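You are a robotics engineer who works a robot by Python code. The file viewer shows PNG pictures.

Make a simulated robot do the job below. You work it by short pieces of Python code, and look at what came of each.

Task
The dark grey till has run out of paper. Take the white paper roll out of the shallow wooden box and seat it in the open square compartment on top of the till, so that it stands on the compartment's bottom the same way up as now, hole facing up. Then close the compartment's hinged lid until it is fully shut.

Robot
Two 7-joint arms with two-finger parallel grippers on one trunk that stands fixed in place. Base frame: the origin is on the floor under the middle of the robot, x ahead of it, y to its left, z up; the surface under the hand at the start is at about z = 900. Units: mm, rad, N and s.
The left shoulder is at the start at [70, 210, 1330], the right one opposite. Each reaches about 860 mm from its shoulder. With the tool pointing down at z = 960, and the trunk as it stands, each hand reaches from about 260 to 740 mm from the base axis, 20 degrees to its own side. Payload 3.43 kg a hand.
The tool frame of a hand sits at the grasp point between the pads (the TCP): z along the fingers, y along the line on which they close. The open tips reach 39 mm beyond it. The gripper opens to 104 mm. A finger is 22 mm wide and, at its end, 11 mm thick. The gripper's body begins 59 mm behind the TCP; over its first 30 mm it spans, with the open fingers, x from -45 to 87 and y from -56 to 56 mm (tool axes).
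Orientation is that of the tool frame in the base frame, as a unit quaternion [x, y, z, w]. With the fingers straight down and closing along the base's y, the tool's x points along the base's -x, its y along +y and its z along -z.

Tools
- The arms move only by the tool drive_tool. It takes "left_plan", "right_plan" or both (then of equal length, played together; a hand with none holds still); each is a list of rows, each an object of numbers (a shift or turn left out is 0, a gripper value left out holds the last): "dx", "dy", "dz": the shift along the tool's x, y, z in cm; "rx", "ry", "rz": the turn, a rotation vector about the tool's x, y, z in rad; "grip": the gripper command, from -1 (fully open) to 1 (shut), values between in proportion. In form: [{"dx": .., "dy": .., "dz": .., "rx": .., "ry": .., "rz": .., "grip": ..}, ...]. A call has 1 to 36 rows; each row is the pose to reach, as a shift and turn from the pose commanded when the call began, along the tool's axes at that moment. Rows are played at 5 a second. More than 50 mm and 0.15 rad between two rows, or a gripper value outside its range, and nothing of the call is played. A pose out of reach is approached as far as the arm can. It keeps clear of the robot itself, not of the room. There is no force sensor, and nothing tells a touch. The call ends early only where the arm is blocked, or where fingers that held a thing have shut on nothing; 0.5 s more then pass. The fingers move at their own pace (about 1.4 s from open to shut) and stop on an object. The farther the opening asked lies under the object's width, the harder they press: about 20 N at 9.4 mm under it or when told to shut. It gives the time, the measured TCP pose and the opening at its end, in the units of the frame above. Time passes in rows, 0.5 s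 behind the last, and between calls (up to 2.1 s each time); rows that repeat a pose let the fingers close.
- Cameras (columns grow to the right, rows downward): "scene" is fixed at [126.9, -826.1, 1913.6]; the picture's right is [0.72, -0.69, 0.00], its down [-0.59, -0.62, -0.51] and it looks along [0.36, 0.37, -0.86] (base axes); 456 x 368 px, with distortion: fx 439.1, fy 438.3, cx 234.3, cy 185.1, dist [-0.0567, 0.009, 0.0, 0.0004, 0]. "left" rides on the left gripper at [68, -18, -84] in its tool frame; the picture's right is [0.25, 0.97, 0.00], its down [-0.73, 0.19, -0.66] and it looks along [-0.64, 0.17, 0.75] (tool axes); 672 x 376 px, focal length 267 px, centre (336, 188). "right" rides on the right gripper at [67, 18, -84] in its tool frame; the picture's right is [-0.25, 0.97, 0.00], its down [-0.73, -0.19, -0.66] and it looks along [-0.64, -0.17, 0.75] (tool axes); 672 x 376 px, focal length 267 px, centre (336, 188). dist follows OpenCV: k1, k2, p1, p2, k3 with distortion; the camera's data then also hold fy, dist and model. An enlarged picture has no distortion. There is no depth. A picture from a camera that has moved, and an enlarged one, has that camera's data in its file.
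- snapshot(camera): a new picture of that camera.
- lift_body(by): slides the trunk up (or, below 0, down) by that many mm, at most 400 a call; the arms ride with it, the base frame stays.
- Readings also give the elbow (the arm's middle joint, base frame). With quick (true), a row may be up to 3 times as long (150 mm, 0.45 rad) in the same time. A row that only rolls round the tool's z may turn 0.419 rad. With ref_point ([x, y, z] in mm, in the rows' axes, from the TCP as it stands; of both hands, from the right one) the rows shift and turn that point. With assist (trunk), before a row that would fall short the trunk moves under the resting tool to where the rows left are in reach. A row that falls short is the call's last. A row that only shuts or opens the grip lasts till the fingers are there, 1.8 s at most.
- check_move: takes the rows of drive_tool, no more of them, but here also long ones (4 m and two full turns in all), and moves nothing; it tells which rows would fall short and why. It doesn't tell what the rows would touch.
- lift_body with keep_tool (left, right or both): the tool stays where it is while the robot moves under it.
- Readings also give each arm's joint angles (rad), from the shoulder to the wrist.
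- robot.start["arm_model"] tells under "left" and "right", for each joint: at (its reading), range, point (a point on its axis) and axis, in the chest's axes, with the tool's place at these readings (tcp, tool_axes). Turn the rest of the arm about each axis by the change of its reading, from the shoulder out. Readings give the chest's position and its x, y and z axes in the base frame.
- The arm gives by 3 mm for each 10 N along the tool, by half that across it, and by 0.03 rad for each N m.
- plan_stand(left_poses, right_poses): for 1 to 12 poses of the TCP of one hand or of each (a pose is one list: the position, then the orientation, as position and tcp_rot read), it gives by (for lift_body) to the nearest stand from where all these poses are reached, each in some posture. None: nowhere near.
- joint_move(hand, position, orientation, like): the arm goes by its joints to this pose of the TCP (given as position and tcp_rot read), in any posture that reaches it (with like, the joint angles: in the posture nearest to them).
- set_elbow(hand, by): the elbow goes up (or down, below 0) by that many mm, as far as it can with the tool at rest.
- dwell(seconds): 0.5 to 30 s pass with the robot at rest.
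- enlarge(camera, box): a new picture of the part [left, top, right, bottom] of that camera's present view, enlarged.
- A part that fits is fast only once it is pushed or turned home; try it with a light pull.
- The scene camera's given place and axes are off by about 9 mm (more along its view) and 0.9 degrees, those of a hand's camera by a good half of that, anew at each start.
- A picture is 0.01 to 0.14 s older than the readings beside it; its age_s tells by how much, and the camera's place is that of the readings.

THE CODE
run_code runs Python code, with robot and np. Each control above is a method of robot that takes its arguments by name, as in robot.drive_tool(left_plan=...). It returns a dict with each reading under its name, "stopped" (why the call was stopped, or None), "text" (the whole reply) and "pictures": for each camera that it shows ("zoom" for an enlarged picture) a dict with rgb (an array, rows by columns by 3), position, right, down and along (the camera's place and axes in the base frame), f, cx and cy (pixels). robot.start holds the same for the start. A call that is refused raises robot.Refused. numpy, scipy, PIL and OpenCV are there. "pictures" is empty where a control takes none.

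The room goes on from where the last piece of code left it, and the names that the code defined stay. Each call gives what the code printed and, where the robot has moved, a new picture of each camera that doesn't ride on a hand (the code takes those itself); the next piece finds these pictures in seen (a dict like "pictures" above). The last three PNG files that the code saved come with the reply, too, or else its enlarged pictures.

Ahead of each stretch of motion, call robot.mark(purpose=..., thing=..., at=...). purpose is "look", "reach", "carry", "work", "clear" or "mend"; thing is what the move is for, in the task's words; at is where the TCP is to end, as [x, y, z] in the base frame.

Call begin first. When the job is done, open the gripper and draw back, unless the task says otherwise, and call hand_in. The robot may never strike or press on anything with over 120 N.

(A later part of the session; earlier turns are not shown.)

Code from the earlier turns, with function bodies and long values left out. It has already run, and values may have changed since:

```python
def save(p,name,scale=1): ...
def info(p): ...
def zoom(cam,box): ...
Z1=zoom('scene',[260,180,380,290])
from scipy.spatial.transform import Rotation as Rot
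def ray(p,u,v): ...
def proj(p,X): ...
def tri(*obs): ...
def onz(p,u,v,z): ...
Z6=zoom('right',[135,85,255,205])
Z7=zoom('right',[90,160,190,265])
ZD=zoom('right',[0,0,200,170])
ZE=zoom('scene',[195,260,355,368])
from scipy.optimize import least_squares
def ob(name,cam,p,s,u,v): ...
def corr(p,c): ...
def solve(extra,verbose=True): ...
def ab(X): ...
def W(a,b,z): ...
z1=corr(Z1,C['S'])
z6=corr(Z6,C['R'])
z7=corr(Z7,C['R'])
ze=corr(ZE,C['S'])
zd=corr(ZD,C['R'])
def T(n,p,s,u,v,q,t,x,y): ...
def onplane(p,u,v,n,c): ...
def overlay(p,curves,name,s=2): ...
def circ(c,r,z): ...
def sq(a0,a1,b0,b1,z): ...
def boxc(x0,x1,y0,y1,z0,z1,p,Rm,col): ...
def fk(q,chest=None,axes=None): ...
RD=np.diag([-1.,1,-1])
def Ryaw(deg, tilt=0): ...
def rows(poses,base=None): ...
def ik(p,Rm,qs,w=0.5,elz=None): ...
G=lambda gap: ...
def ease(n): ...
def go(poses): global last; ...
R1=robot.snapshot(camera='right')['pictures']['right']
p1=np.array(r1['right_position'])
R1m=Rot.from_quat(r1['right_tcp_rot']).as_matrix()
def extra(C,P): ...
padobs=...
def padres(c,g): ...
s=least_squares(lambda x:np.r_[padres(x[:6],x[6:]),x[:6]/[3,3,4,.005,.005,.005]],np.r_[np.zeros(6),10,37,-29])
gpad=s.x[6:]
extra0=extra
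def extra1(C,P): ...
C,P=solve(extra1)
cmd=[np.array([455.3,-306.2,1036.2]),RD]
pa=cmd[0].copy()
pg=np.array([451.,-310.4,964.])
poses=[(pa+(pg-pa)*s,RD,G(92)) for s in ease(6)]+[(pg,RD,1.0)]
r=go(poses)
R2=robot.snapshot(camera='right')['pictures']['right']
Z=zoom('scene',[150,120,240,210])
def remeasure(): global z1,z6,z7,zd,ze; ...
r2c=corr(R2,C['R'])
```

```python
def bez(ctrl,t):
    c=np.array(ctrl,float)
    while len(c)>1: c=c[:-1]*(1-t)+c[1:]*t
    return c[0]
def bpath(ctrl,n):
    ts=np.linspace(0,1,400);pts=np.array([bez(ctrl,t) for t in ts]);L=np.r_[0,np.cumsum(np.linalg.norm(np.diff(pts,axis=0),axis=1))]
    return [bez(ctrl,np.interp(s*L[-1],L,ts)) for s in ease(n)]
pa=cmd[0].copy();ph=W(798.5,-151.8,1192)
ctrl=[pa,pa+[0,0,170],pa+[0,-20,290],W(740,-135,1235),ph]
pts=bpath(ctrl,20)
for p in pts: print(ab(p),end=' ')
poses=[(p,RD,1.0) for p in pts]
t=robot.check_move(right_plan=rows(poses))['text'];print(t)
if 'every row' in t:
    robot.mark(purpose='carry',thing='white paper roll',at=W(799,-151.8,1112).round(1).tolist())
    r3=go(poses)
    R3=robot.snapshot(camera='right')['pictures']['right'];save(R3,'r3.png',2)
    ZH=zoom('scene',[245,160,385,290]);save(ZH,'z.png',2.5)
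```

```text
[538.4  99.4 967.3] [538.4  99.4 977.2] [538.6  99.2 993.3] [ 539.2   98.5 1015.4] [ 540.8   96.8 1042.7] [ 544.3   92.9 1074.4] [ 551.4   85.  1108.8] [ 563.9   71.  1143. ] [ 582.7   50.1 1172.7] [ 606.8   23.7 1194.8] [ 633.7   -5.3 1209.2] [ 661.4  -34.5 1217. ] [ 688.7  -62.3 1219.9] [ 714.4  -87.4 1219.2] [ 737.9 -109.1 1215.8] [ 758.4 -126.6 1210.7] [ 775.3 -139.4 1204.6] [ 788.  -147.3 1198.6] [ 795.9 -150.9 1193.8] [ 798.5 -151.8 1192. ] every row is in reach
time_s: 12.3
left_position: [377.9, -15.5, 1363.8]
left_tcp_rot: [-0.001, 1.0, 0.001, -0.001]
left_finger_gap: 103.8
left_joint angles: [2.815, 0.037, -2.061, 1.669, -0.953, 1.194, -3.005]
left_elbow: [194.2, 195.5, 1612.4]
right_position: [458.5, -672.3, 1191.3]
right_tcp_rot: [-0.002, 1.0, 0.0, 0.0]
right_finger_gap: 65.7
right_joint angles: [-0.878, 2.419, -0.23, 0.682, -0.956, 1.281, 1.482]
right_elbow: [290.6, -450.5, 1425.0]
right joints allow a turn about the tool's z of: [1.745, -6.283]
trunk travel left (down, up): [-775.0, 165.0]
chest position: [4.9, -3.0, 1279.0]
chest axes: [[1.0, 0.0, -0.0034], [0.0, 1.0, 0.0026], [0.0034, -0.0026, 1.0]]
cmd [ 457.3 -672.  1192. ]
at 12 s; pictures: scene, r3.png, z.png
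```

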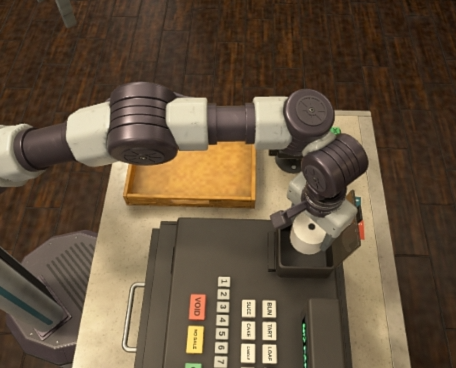

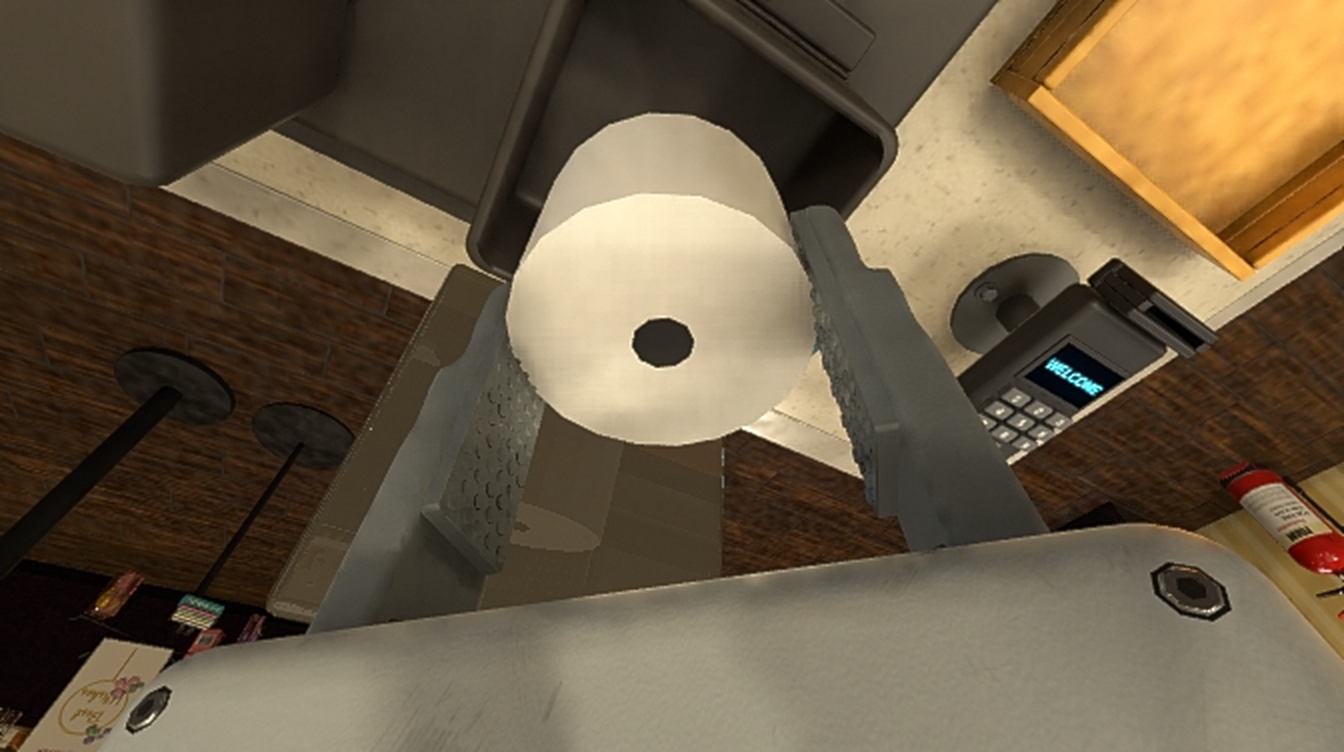

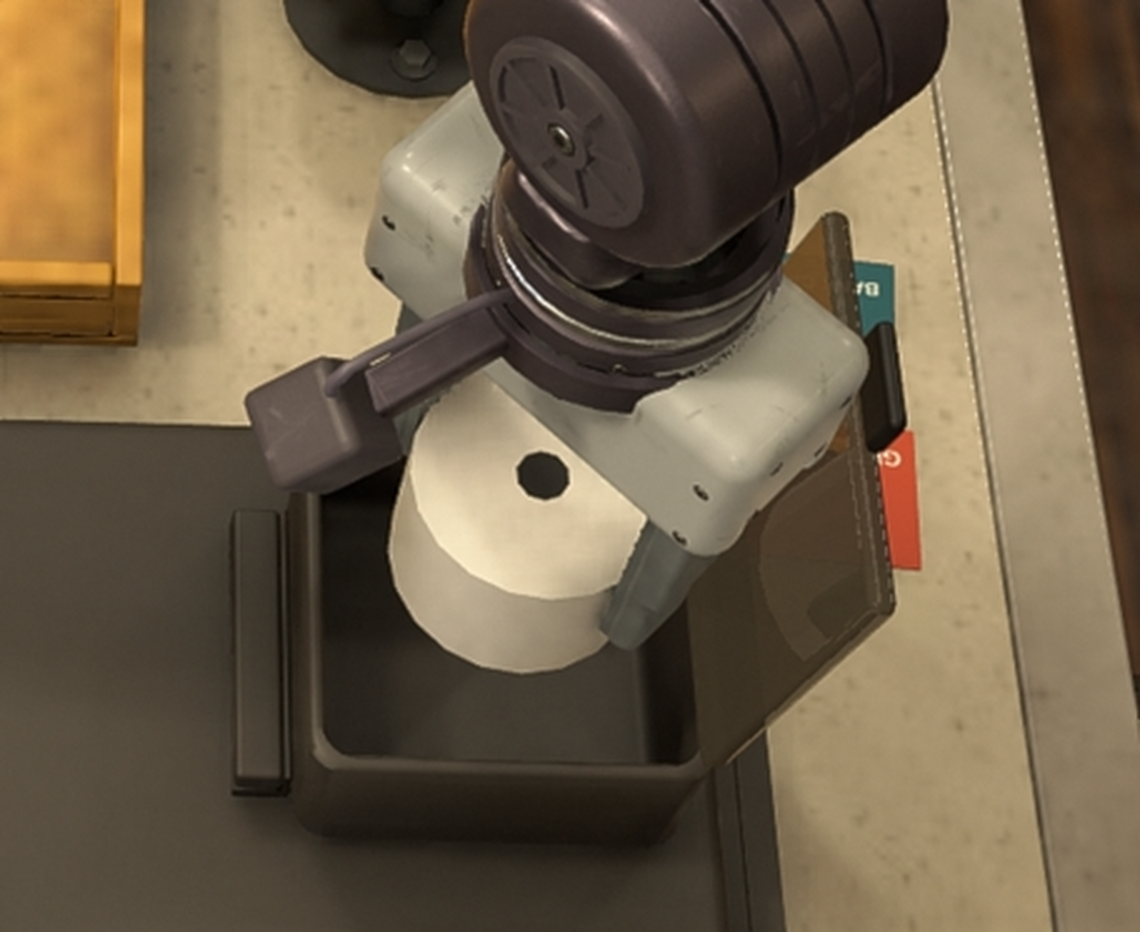

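```python
r3c=corr(R3,C['R']);zh=corr(ZH,C['S'])
T('roll hole',zh,2.5,543,475.5,r3c,2,662.5,342)
print(ab(np.array(r3['right_position'])))
T('lid top right',z1,2.5,903,553,r3c,2,270,606)
T('lid bottom right',z1,2.5,695,742,r3c,2,458,264)
T('rim back right in',z1,2.5,675,727,r3c,2,479,246)
T('rim front left in',z1,2.5,240,329,r3c,2,884,148)
def bright(p,g=0.55):
    q=dict(p);q['rgb']=(255*(p['rgb']/255.)**g*1.15).clip(0,255);return q
cs=[(sq(748.5,850.5,-202.7,-101,z),col) for z,col in[(1106.5,'red'),(1050,'yellow')]]
overlay(bright(r3c),cs,'o1.png',2)
ZZ=zoom('right',[220,0,460,150]);overlay(bright(corr(ZZ,C['R'])),cs,'o2.png',2)
overlay(bright(z6),cs,'o3.png',2)
```

```text
roll hole [ 458.4 -673.1 1180.2] [ 800.1 -151.8 1180.2] [0.7, 0.7]
[ 799.6 -151.2 1191.3]
lid top right [ 471.3 -761.3 1223.5] [ 871.6 -205.1 1223.5] [0.8, 0.8]
lid bottom right [ 457.7 -747.8 1109.7] [ 852.4 -205.1 1109.7] [0.5, 0.5]
rim back right in [ 458.4 -741.7 1102.1] [ 848.6 -200.3 1102.1] [1.3, 1.3]
rim front left in [ 415.2 -633.2 1212.5] [ 741.3 -154.1 1212.5] [0.2, 0.2]
at 12 s; pictures: o1.png, o2.png, o3.png
```

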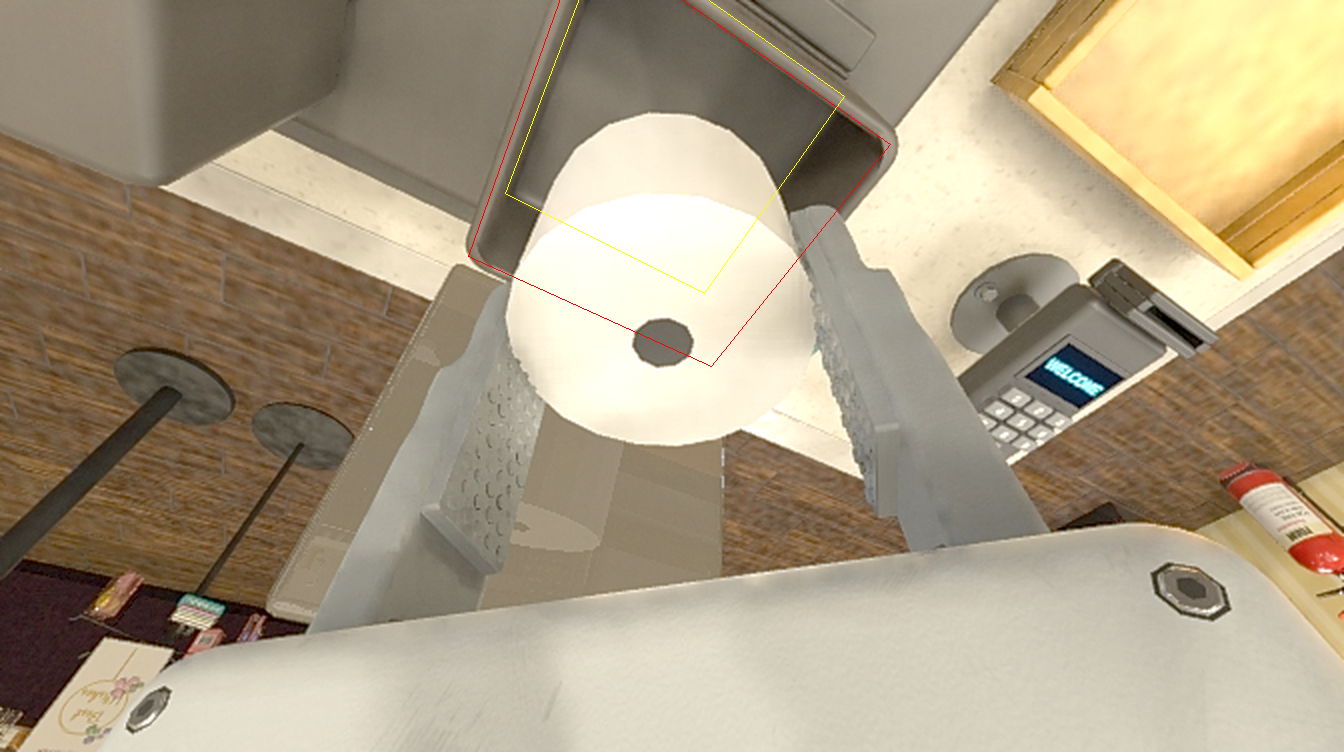

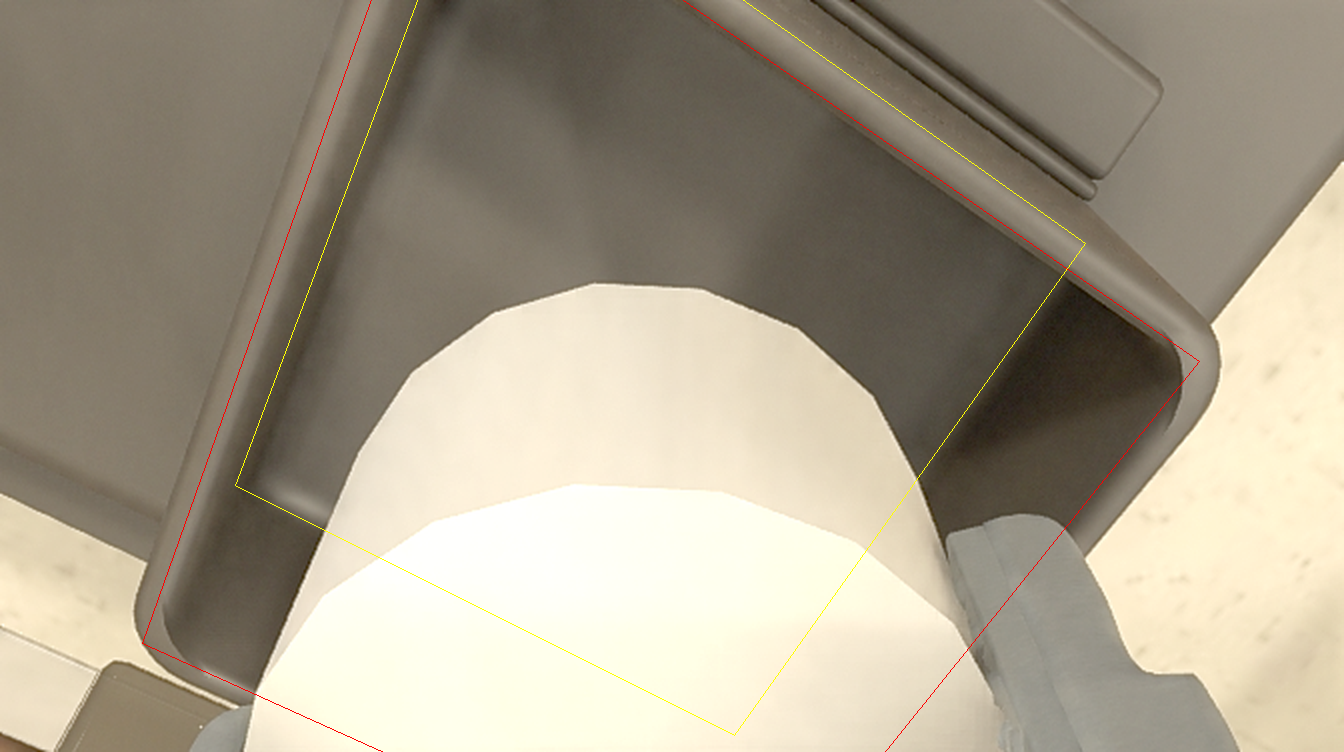

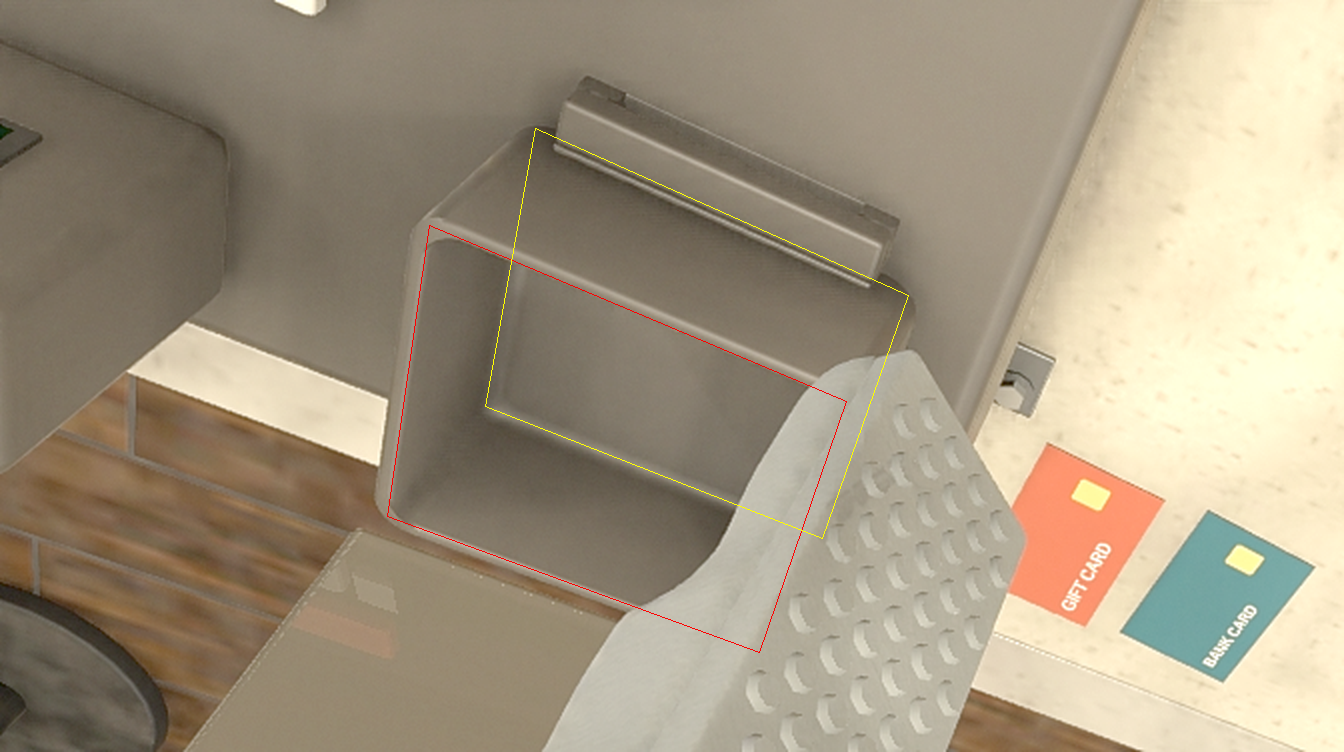

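```python
pa=cmd[0].copy();pi=W(796.5,-151.8,1111)
robot.mark(purpose='carry',thing='white paper roll',at=pi.round(1).tolist())
poses=[]
for s in ease(9):
    s=1-(1-s)**1.2; sx=min(1,s*2.5)
    poses.append((np.r_[pa[:2]+(pi[:2]-pa[:2])*sx,pa[2]+(pi[2]-pa[2])*s],RD,1.0))
r4=go(poses)
R4=robot.snapshot(camera='right')['pictures']['right'];save(R4,'r4.png',2)
ZI=zoom('scene',[245,160,385,290]);save(ZI,'z.png',2.5)
```

```text
time_s: 14.3
left_position: [377.7, -15.3, 1363.8]
left_tcp_rot: [-0.001, 1.0, 0.001, -0.001]
left_finger_gap: 103.8
left_joint angles: [2.815, 0.037, -2.063, 1.669, -0.951, 1.194, -3.005]
left_elbow: [196.8, 196.4, 1613.0]
right_position: [457.2, -670.6, 1111.5]
right_tcp_rot: [-0.002, 1.0, -0.001, 0.002]
right_finger_gap: 65.7
right_joint angles: [-0.922, 2.3, -0.003, 0.819, -0.963, 0.995, 1.531]
right_elbow: [276.7, -473.4, 1398.4]
right joints allow a turn about the tool's z of: [1.745, -6.283]
trunk travel left (down, up): [-775.0, 165.0]
chest position: [4.6, -2.8, 1279.1]
chest axes: [[1.0, 0.0, -0.0031], [0.0, 1.0, 0.0024], [0.0031, -0.0024, 1.0]]
cmd [ 455.9 -670.5 1111. ]
at 14 s; pictures: scene, r4.png, z.png
```

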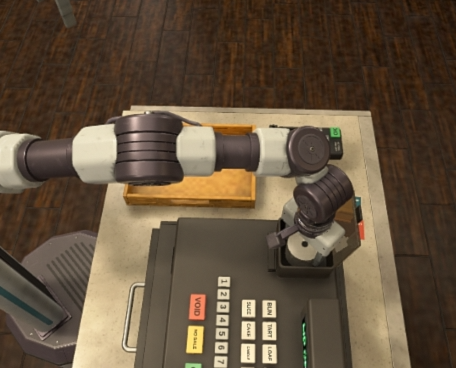

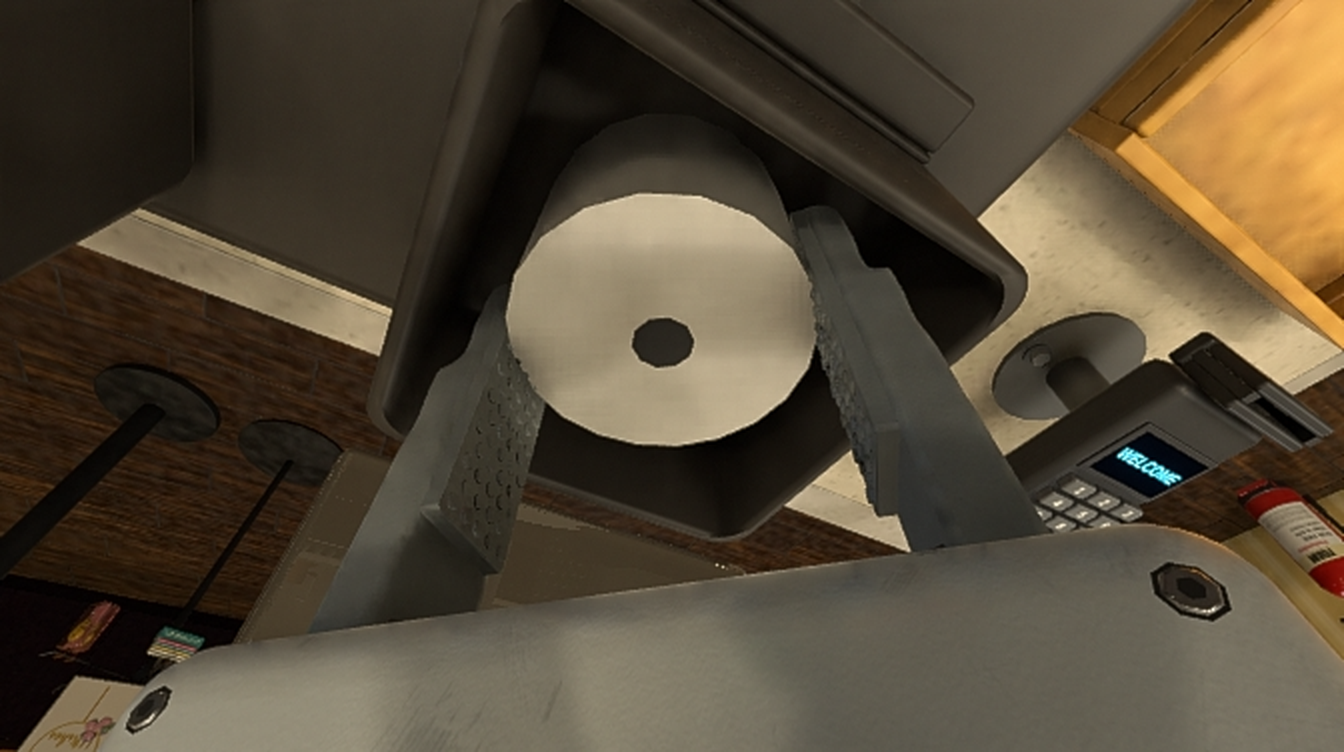

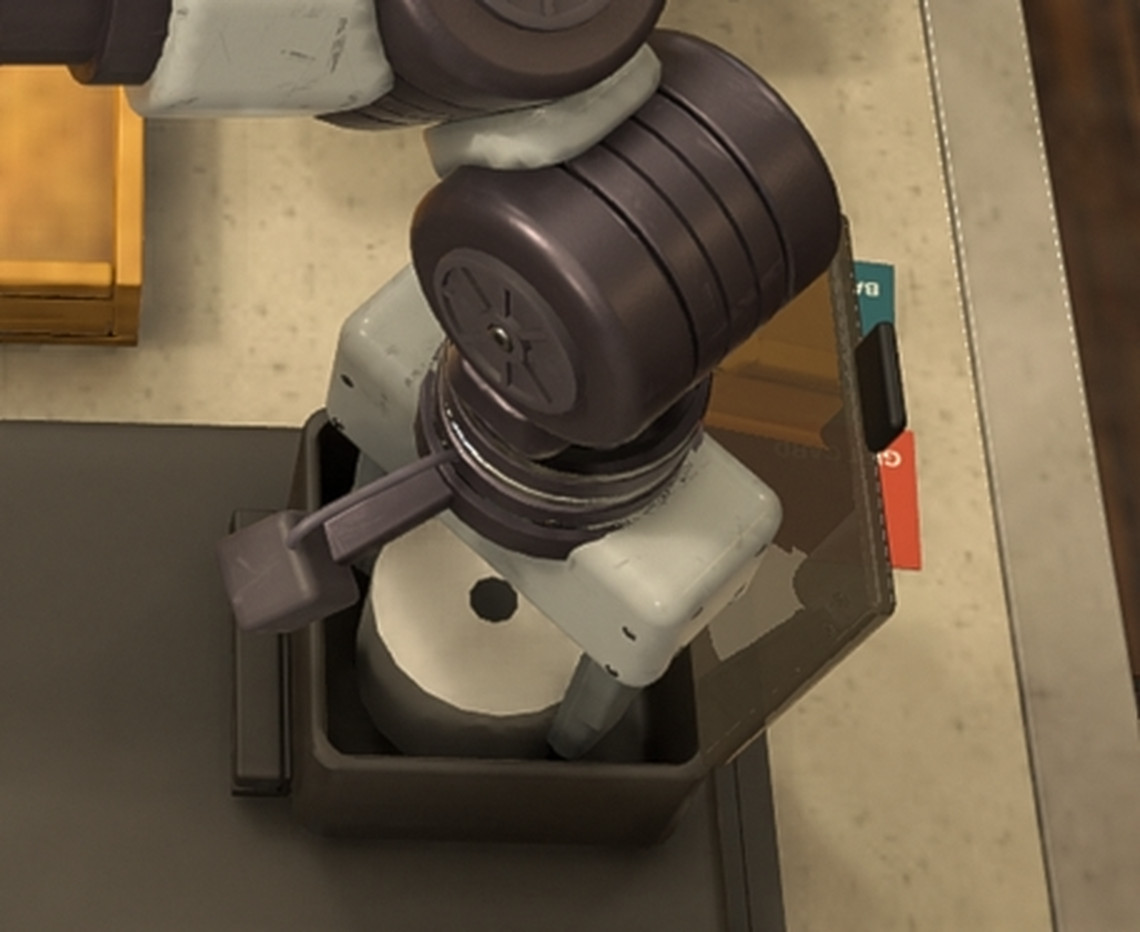

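```python
pa=cmd[0].copy();pu=W(796.5,-151.8,1175)
robot.mark(purpose='clear',thing='white paper roll',at=pu.round(1).tolist())
poses=[(pa,RD,G(79))]+[(pa+(pu-pa)*s,RD,G(79)) for s in ease(5)]
r5=go(poses)
R5=robot.snapshot(camera='right')['pictures']['right'];save(R5,'r5.png',2)
ZJ=zoom('scene',[245,160,385,290]);save(ZJ,'z.png',2.5)
```

```text
time_s: 16.9
left_position: [377.9, -15.6, 1363.7]
left_tcp_rot: [-0.001, 1.0, 0.001, -0.001]
left_finger_gap: 103.8
left_joint angles: [2.815, 0.037, -2.063, 1.669, -0.951, 1.194, -3.005]
left_elbow: [196.8, 196.4, 1613.0]
right_position: [457.4, -671.9, 1173.7]
right_tcp_rot: [-0.002, 1.0, -0.001, 0.001]
right_finger_gap: 79.4
right_joint angles: [-0.869, 2.389, -0.168, 0.731, -0.981, 1.192, 1.48]
right_elbow: [284.0, -457.2, 1421.6]
right joints allow a turn about the tool's z of: [1.745, -6.283]
trunk travel left (down, up): [-775.0, 165.0]
chest position: [4.8, -2.8, 1279.0]
chest axes: [[1.0, 0.0, -0.0033], [0.0, 1.0, 0.0024], [0.0033, -0.0024, 1.0]]
cmd [ 455.9 -670.5 1175. ]
at 17 s; pictures: scene, r5.png, z.png
```

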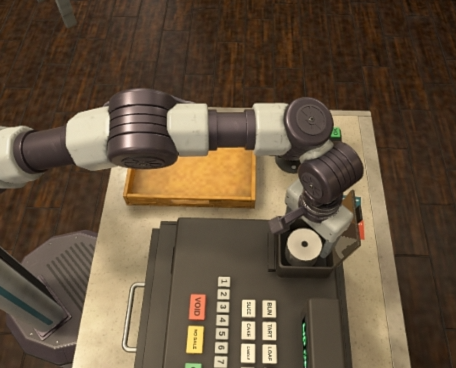

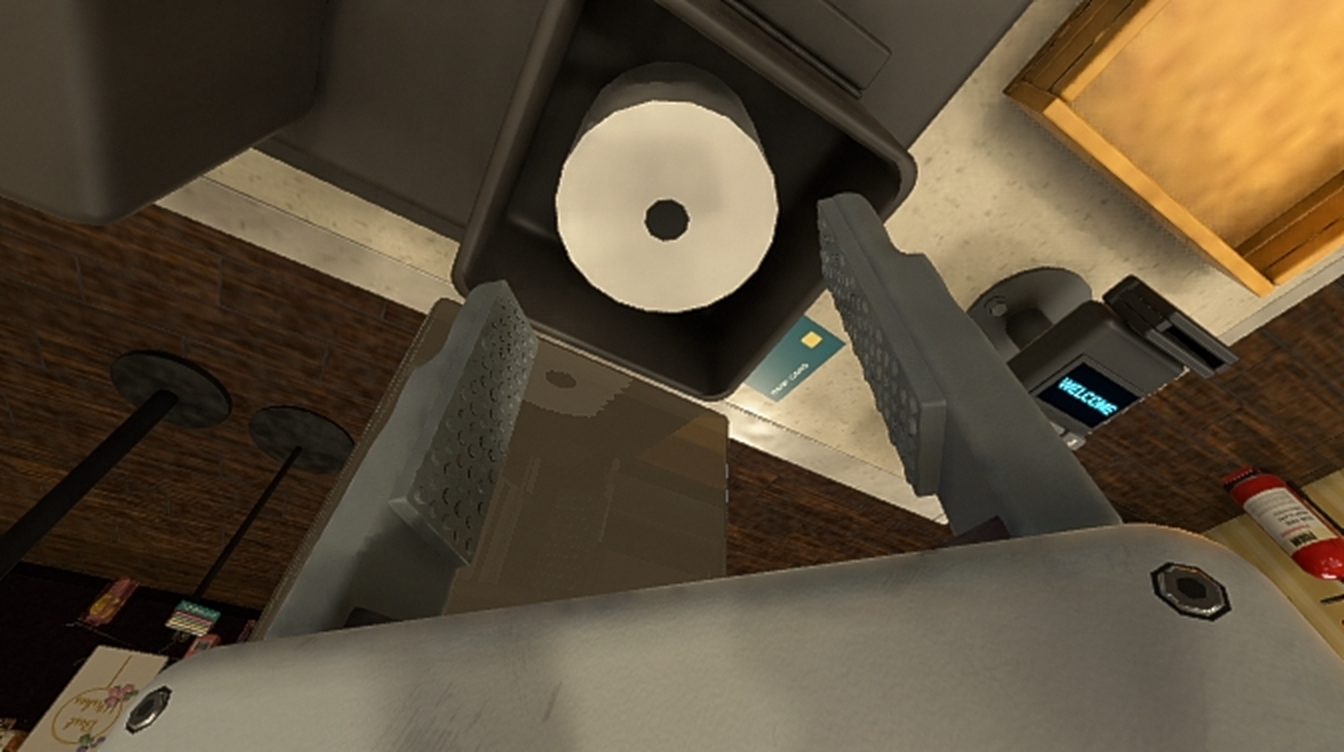

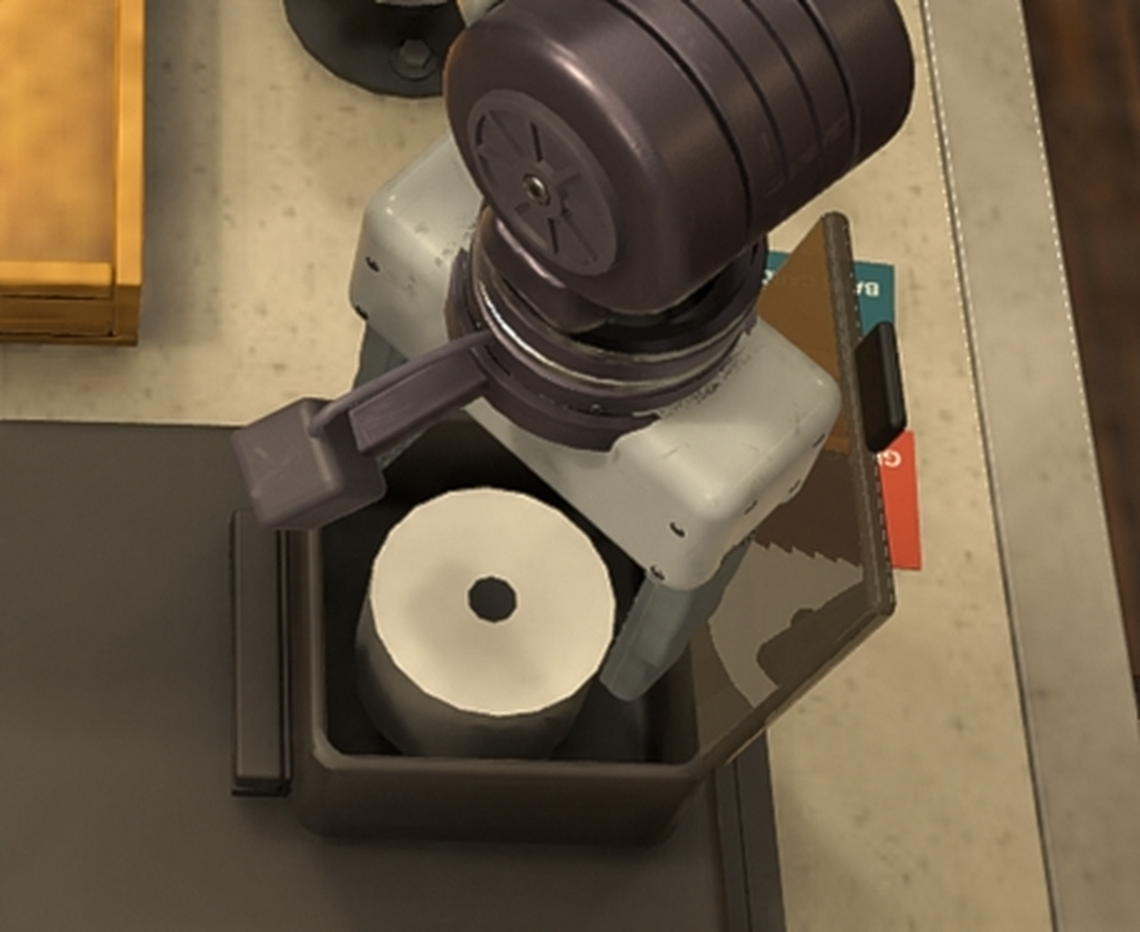

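```python
T('roll hole',corr(ZJ,C['S']),2.5,492.5,599,corr(R5,C['R']),2,667,220)
bc=-151.5
def pose(a,z,yaw,tilt,g=None):
    Rm=Ryaw(yaw,tilt);return (W(a,bc,z)-39*Rm[:,2],Rm,g)
ctrl=[(796.5,1136),(798,1230),(850,1285),(905,1262),(903,1207)]
n=15
pts=bpath(ctrl,n);reach=[]
for i,p in enumerate(pts):
    s=min(1,(i+1)/11);s=(1-np.cos(np.pi*s))/2
    reach.append(pose(p[0],p[1],-45*s,25*s,G(79 if i<2 else 64)))
H=np.array([854.5,1110.5])
def lidpts(th):
    u=np.array([-np.cos(th),np.sin(th)]);nn=np.array([np.sin(th),np.cos(th)]);o=[]
    for rr in np.linspace(0,115,24):
        for b in np.linspace(-55,55,23):
            for t in(-2.5,2.5): q=H+rr*u+t*nn;o.append(W(q[0],bc+b,q[1]))
    for rr in np.linspace(115,133,5):
        for b in np.linspace(-18,18,9):
            for t in(-4,4): q=H+rr*u+t*nn;o.append(W(q[0],bc+b,q[1]))
    return np.array(o)
def clear(ps,X,gap):
    L=(X-ps[0])@ps[1];out=[]
    for lo,hi in [((-11,gap/2,-59),(11,gap/2+11,39)),((-11,-gap/2-11,-59),(11,-gap/2,39)),((-23,-58,-120),(23,58,-59)),((-45,-35,-150),(87,35,-59))]:
        out.append(np.linalg.norm(np.maximum(0,np.maximum(np.array(lo)-L,L-np.array(hi))),axis=1).min().round(1))
    return [float(o) for o in out]
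LP=lidpts(np.radians(99))
prev=(cmd[0],cmd[1])
for p,ps in zip(pts,reach):
    print(p.round(),clear(ps,LP,64),np.linalg.norm(ps[0]-prev[0]).round(),Rot.from_matrix(prev[1].T@ps[1]).magnitude().round(3));prev=ps
def closepose(thd,press=0):
    th=np.radians(thd);u=np.array([-np.cos(th),np.sin(th)]);nn=np.array([np.sin(th),np.cos(th)])
    td=np.interp(thd,[0,65],[8,25]);t=np.radians(td)
    zt=np.array([np.sin(t),-np.cos(t)]);xt=np.array([-np.cos(t),-np.sin(t)])
    if thd>=65: Cn=H+114*u+2.5*nn+25*zt
    else: Cn=H+np.interp(thd,[0,65],[98,89])*u+2.5*nn
    tip=Cn-10*xt-[0,press]
    return pose(tip[0],tip[1],-45,td,G(64))
ths=[103*(1-s) for s in ease(18)]
closing=[closepose(t) for t in ths]
for t,ps in zip(ths,closing): print(round(t,1),ab(ps[0]+39*ps[1][:,2]),clear(ps,lidpts(np.radians(min(t,99))),64))
print(robot.check_move(right_plan=rows(reach+closing))['text'])
```

```text
roll hole [ 457.7 -671.7 1096.3] [ 798.6 -151.3 1096.3] [0.6, 0.6]
Traceback (most recent call last):
  File "code22", line 30, in <module>
    print(p.round(),clear(ps,LP,64),np.linalg.norm(ps[0]-prev[0]).round(),Rot.from_matrix(prev[1].T@ps[1]).magnitude().round(3));prev=ps
                                                                          ^^^^^^^^^^^^^^^^^^^^^^^^^^^^^^^^^^^^^^^^^^^^^^^^^^
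AttributeError: 'float' object has no attribute 'round'
at 17 s; pictures: none, as the robot has not moved
```

```python
prev=(cmd[0],cmd[1])
for p,ps in zip(pts,reach):
    print(p.round(),clear(ps,LP,64),np.linalg.norm(ps[0]-prev[0]).round(),round(Rot.from_matrix(prev[1].T@ps[1]).magnitude(),3));prev=ps
def closepose(thd,press=0):
    th=np.radians(thd);u=np.array([-np.cos(th),np.sin(th)]);nn=np.array([np.sin(th),np.cos(th)])
    td=np.interp(thd,[0,65],[8,25]);t=np.radians(td)
    zt=np.array([np.sin(t),-np.cos(t)]);xt=np.array([-np.cos(t),-np.sin(t)])
    if thd>=65: Cn=H+114*u+2.5*nn+25*zt
    else: Cn=H+np.interp(thd,[0,65],[98,89])*u+2.5*nn
    tip=Cn-10*xt-[0,press]
    return pose(tip[0],tip[1],-45,td,G(64))
ths=[103*(1-s) for s in ease(18)]
closing=[closepose(t) for t in ths]
for t,ps in zip(ths,closing): print(round(t,1),ab(ps[0]+39*ps[1][:,2]),clear(ps,lidpts(np.radians(min(t,99))),64))
print(robot.check_move(right_plan=rows(reach+closing))['text'])
```

```text
[ 797. 1138.] [73.3, 21.9, 19.3, 18.0] 2.0 0.018
[ 797. 1145.] [72.6, 24.0, 24.7, 21.2] 7.0 0.053
[ 798. 1157.] [71.1, 27.0, 35.0, 29.1] 11.0 0.084
[ 800. 1172.] [68.1, 30.1, 51.0, 43.5] 15.0 0.108
[ 804. 1190.] [63.1, 32.4, 69.4, 61.8] 18.0 0.123
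[ 812. 1209.] [55.2, 32.5, 86.9, 81.1] 20.0 0.128
[ 823. 1228.] [43.9, 29.1, 101.4, 99.0] 21.0 0.123
[ 839. 1244.] [30.7, 23.1, 111.3, 111.3] 21.0 0.108
[ 859. 1254.] [21.1, 20.5, 113.4, 113.4] 20.0 0.084
[ 879. 1252.] [14.9, 15.2, 103.6, 103.6] 20.0 0.053
[ 894. 1241.] [14.1, 14.1, 87.3, 87.3] 18.0 0.018
[ 900. 1228.] [13.7, 13.7, 72.1, 72.1] 15.0 0.0
[ 903. 1216.] [11.1, 11.1, 61.1, 61.1] 11.0 0.0
[ 903. 1209.] [8.4, 8.4, 54.6, 54.6] 7.0 0.0
[ 903. 1207.] [7.4, 7.4, 52.5, 52.5] 2.0 0.0
102.2 [ 900.7 -151.5 1203. ] [3.6, 3.6, 49.8, 49.8]
99.9 [ 896.2 -151.5 1203.9] [0.0, 0.0, 52.6, 52.6]
96.1 [ 888.7 -151.5 1205.2] [0.0, 0.0, 53.4, 53.4]
91.0 [ 878.5 -151.5 1206. ] [0.0, 0.0, 53.1, 53.1]
84.6 [ 865.9 -151.5 1205.8] [0.0, 0.0, 52.9, 52.9]
77.2 [ 851.4 -151.5 1203.8] [0.0, 0.0, 53.1, 53.1]
69.1 [ 835.8 -151.5 1199.5] [0.0, 0.0, 53.6, 53.6]
60.4 [ 821.6 -151.5 1193.7] [0.0, 0.0, 54.7, 54.7]
51.5 [ 809.2 -151.5 1186.8] [0.2, 0.2, 57.3, 57.3]
42.6 [ 797.8 -151.5 1177.9] [0.4, 0.4, 61.5, 61.3]
33.9 [ 788.  -151.5 1167.5] [0.1, 0.1, 67.2, 66.3]
25.8 [ 780.2 -151.5 1156.3] [0.0, 0.0, 73.4, 71.8]
18.4 [ 774.5 -151.5 1145.2] [0.2, 0.2, 79.4, 77.3]
12.0 [ 770.6 -151.5 1135. ] [0.5, 0.5, 84.6, 82.2]
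6.9 [ 768.3 -151.5 1126.3] [0.6, 0.6, 88.8, 86.2]
3.1 [ 767.1 -151.5 1119.8] [0.5, 0.5, 91.7, 89.2]
0.8 [ 766.5 -151.5 1115.8] [0.5, 0.5, 93.3, 91.0]
0.0 [ 766.4 -151.5 1114.4] [0.4, 0.4, 93.7, 91.6]
every row is in reach
at 17 s; pictures: scene
```

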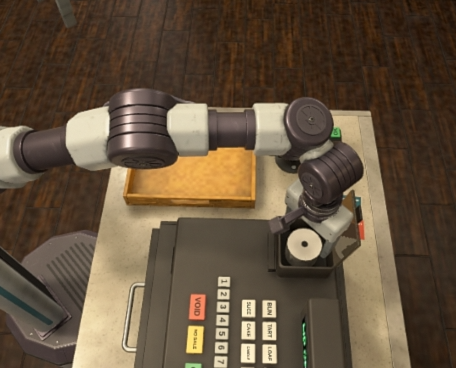

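```python
robot.mark(purpose='reach',thing="compartment's hinged lid",at=reach[-1][0].round(1).tolist())
r6=go(reach)
R6=robot.snapshot(camera='right')['pictures']['right'];save(R6,'r6.png',2)
ZK=zoom('scene',[265,160,405,290]);save(ZK,'z.png',2.5)
```

```text
time_s: 20.2
left_position: [377.5, -15.6, 1363.4]
left_tcp_rot: [-0.001, 1.0, 0.001, -0.001]
left_finger_gap: 103.8
left_joint angles: [2.813, 0.038, -2.059, 1.672, -0.951, 1.19, -3.002]
left_elbow: [196.8, 196.4, 1613.0]
right_position: [520.0, -734.1, 1240.2]
right_tcp_rot: [0.374, 0.902, -0.083, 0.199]
right_finger_gap: 63.9
right_joint angles: [-0.831, 2.353, 0.035, 0.571, -0.902, 0.85, 2.285]
right_elbow: [274.4, -457.6, 1426.8]
right joints allow a turn about the tool's z of: [0.873, -6.283]
trunk travel left (down, up): [-775.0, 165.0]
chest position: [4.4, -3.0, 1279.6]
chest axes: [[1.0, 0.0001, -0.0032], [-0.0001, 1.0, 0.0026], [0.0032, -0.0026, 1.0]]
cmd [ 519.7 -734.  1242.3]
at 20 s; pictures: scene, r6.png, z.png
```

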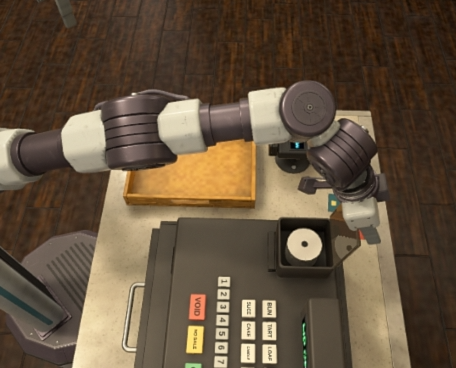

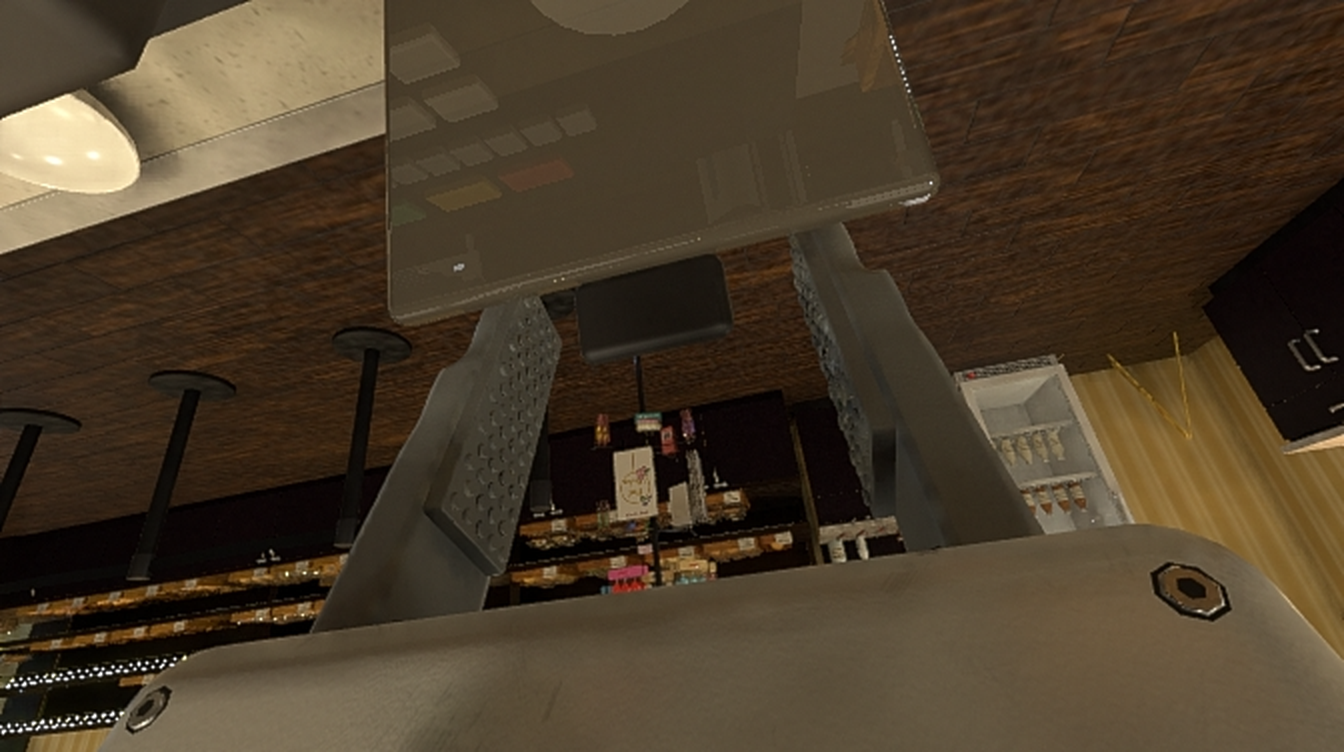

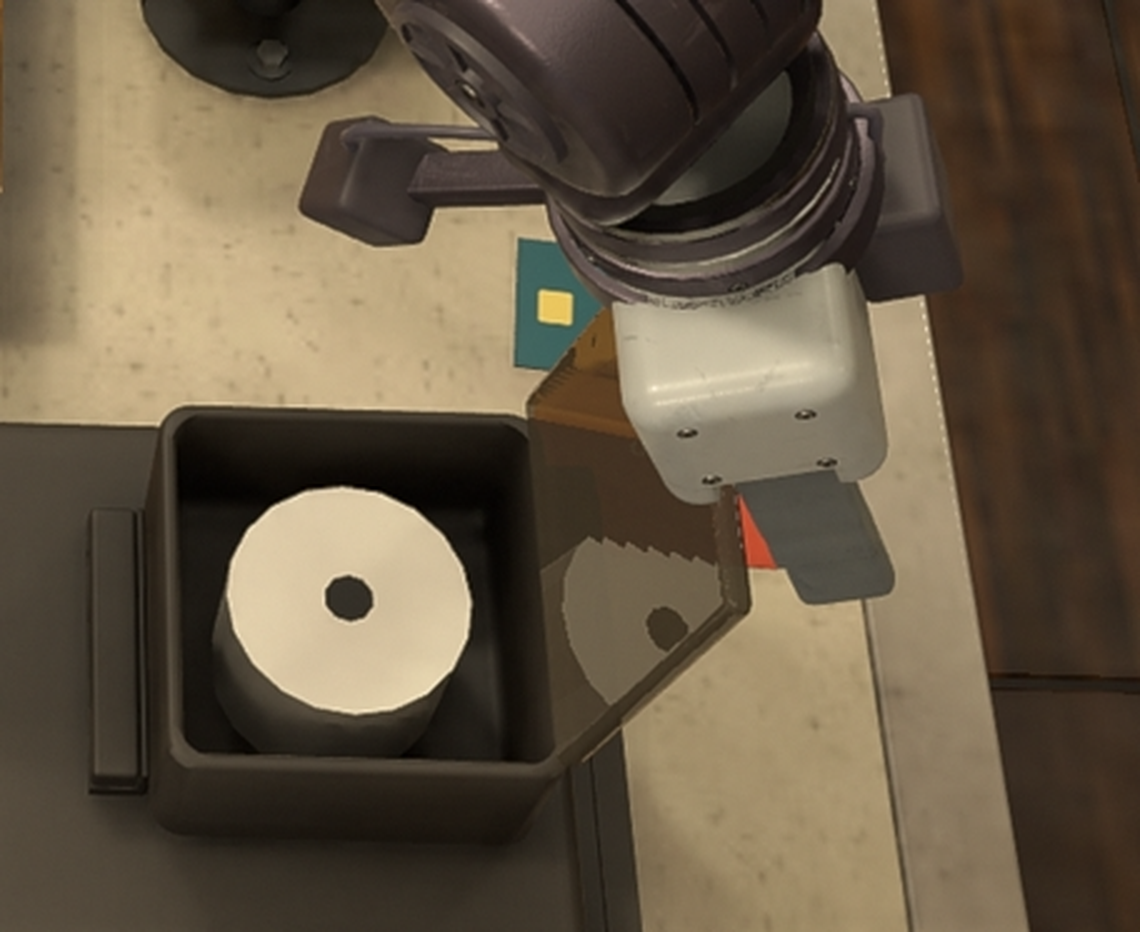

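```python
closing=[closepose(t,press=float(np.interp(t,[0,15],[1.5,0]))) for t in ths]
robot.mark(purpose='work',thing="compartment's hinged lid",at=closing[-1][0].round(1).tolist())
r7=go(closing)
R7=robot.snapshot(camera='right')['pictures']['right'];save(bright(R7,0.7),'r7.png',2)
ZL=zoom('scene',[235,175,365,295]);save(bright(ZL,0.8),'z.png',2.5)
```

```text
time_s: 24.1
left_position: [377.6, -14.6, 1363.4]
left_tcp_rot: [-0.001, 1.0, 0.001, -0.001]
left_finger_gap: 103.8
left_joint angles: [2.812, 0.038, -2.061, 1.672, -0.951, 1.19, -3.002]
left_elbow: [196.8, 196.4, 1613.0]
right_position: [430.7, -644.1, 1151.3]
right_tcp_rot: [0.382, 0.921, -0.027, 0.065]
right_finger_gap: 63.7
right_joint angles: [-0.49, 2.145, 0.127, 1.232, -1.206, 0.515, 2.344]
right_elbow: [189.4, -506.0, 1441.6]
right joints allow a turn about the tool's z of: [0.698, -6.109]
trunk travel left (down, up): [-775.0, 165.0]
chest position: [2.6, -3.1, 1279.5]
chest axes: [[1.0, 0.0, -0.0026], [0.0, 1.0, 0.0022], [0.0026, -0.0022, 1.0]]
cmd [ 431.  -645.2 1151.5]
at 24 s; pictures: scene, r7.png, z.png
```

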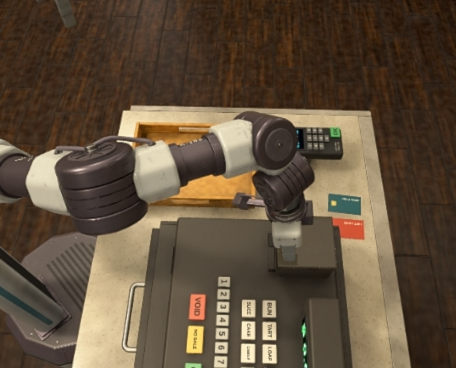

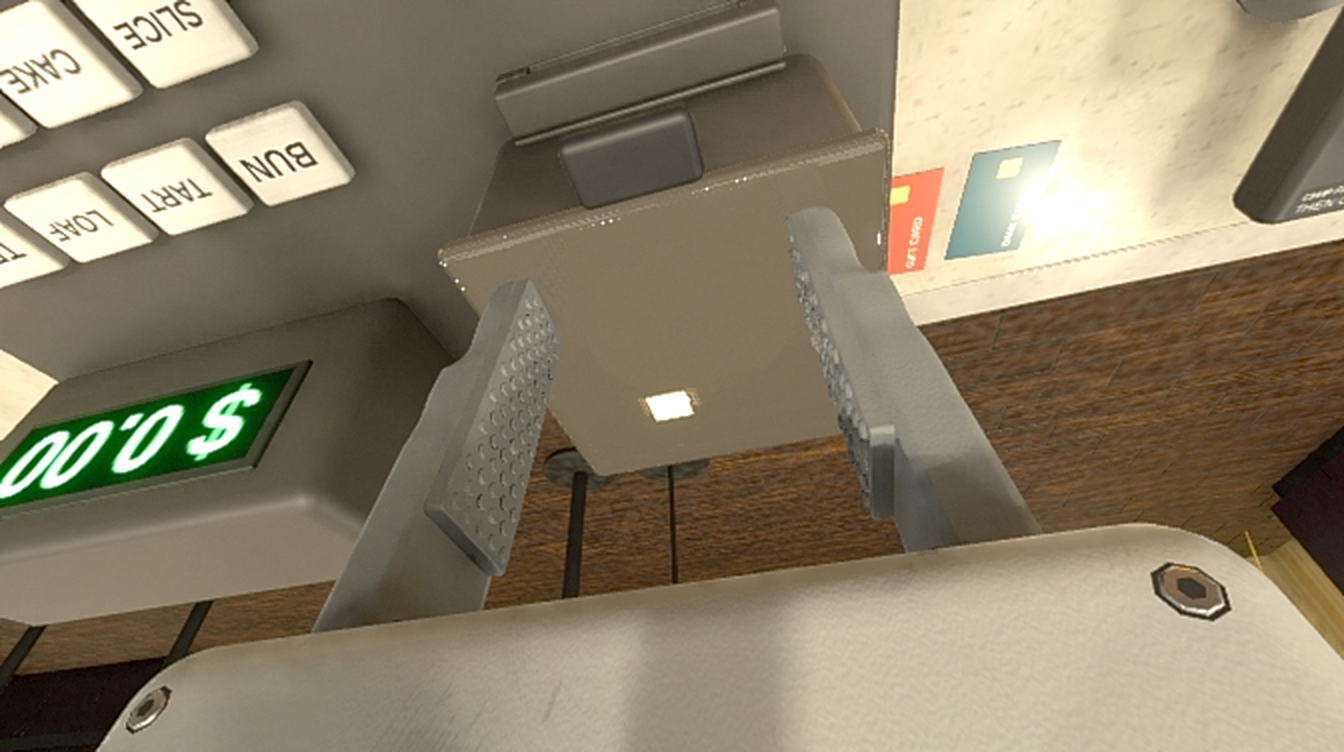

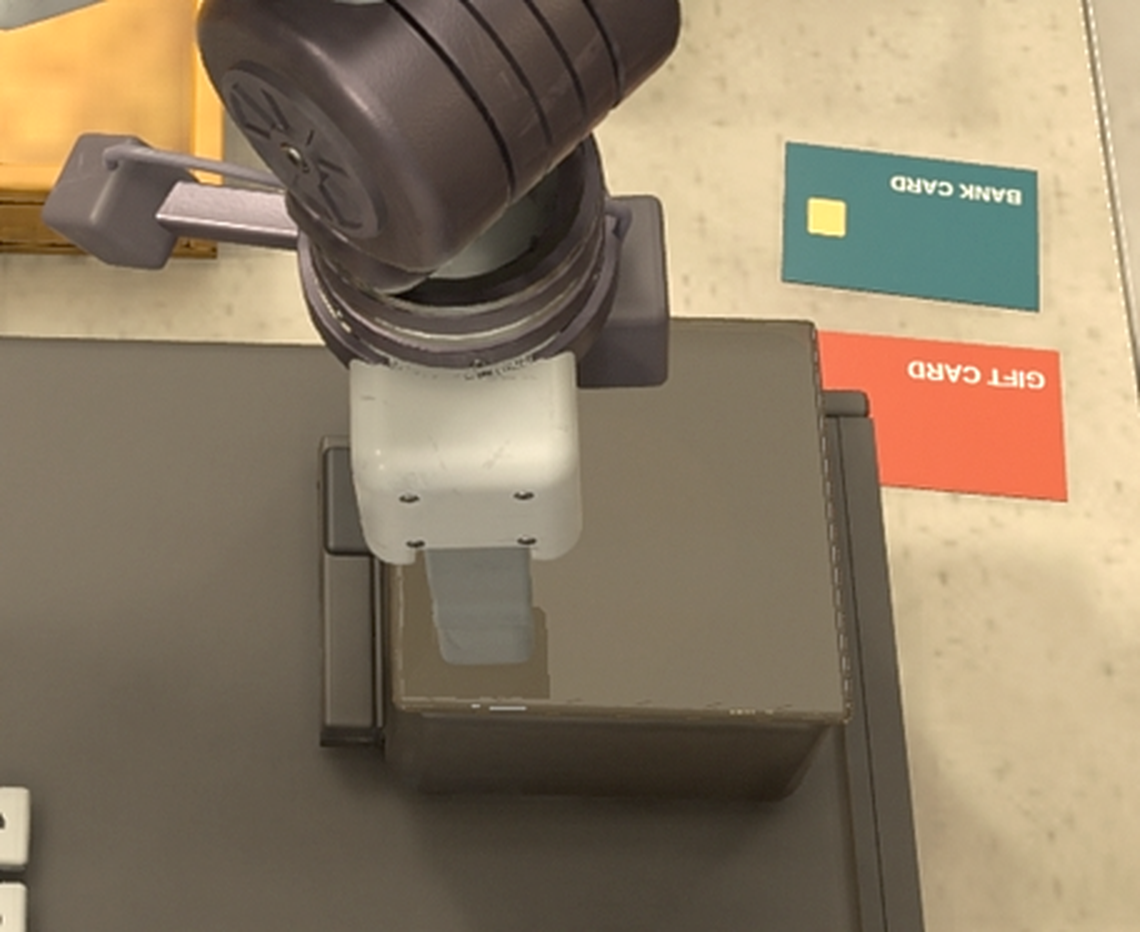

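```python
zl=corr(ZL,C['S']);r7c=corr(R7,C['R'])
T('front right',zl,2.5,396,704,r7c,2,441,257)
T('back right',zl,2.5,848,716,r7c,2,600,474)
print(ab(np.array(r7['right_position'])+Rot.from_quat(r7['right_tcp_rot']).apply([10,0,39])))
ZM=zoom('scene',[268,245,344,290]);
cs=[(sq(744,856,-206,-97,z),col) for z,col in[(1110,'red')]]
save(bright(ZM,0.6),'zm.png',3)
overlay(bright(r7c,0.7),cs,'o1.png',2)
overlay(bright(corr(ZM,C['S']),0.6),cs,'o2.png',3)
```

```text
front right [ 380.8 -670.3 1111.7] [ 743.2 -204.7 1111.7] [0.9, 0.9]
back right [ 459.4 -748.8 1112.1] [ 854.3 -204.6 1112.1] [0.9, 0.9]
[ 755.6 -150.9 1111.3]
at 24 s; pictures: zm.png, o1.png, o2.png
```

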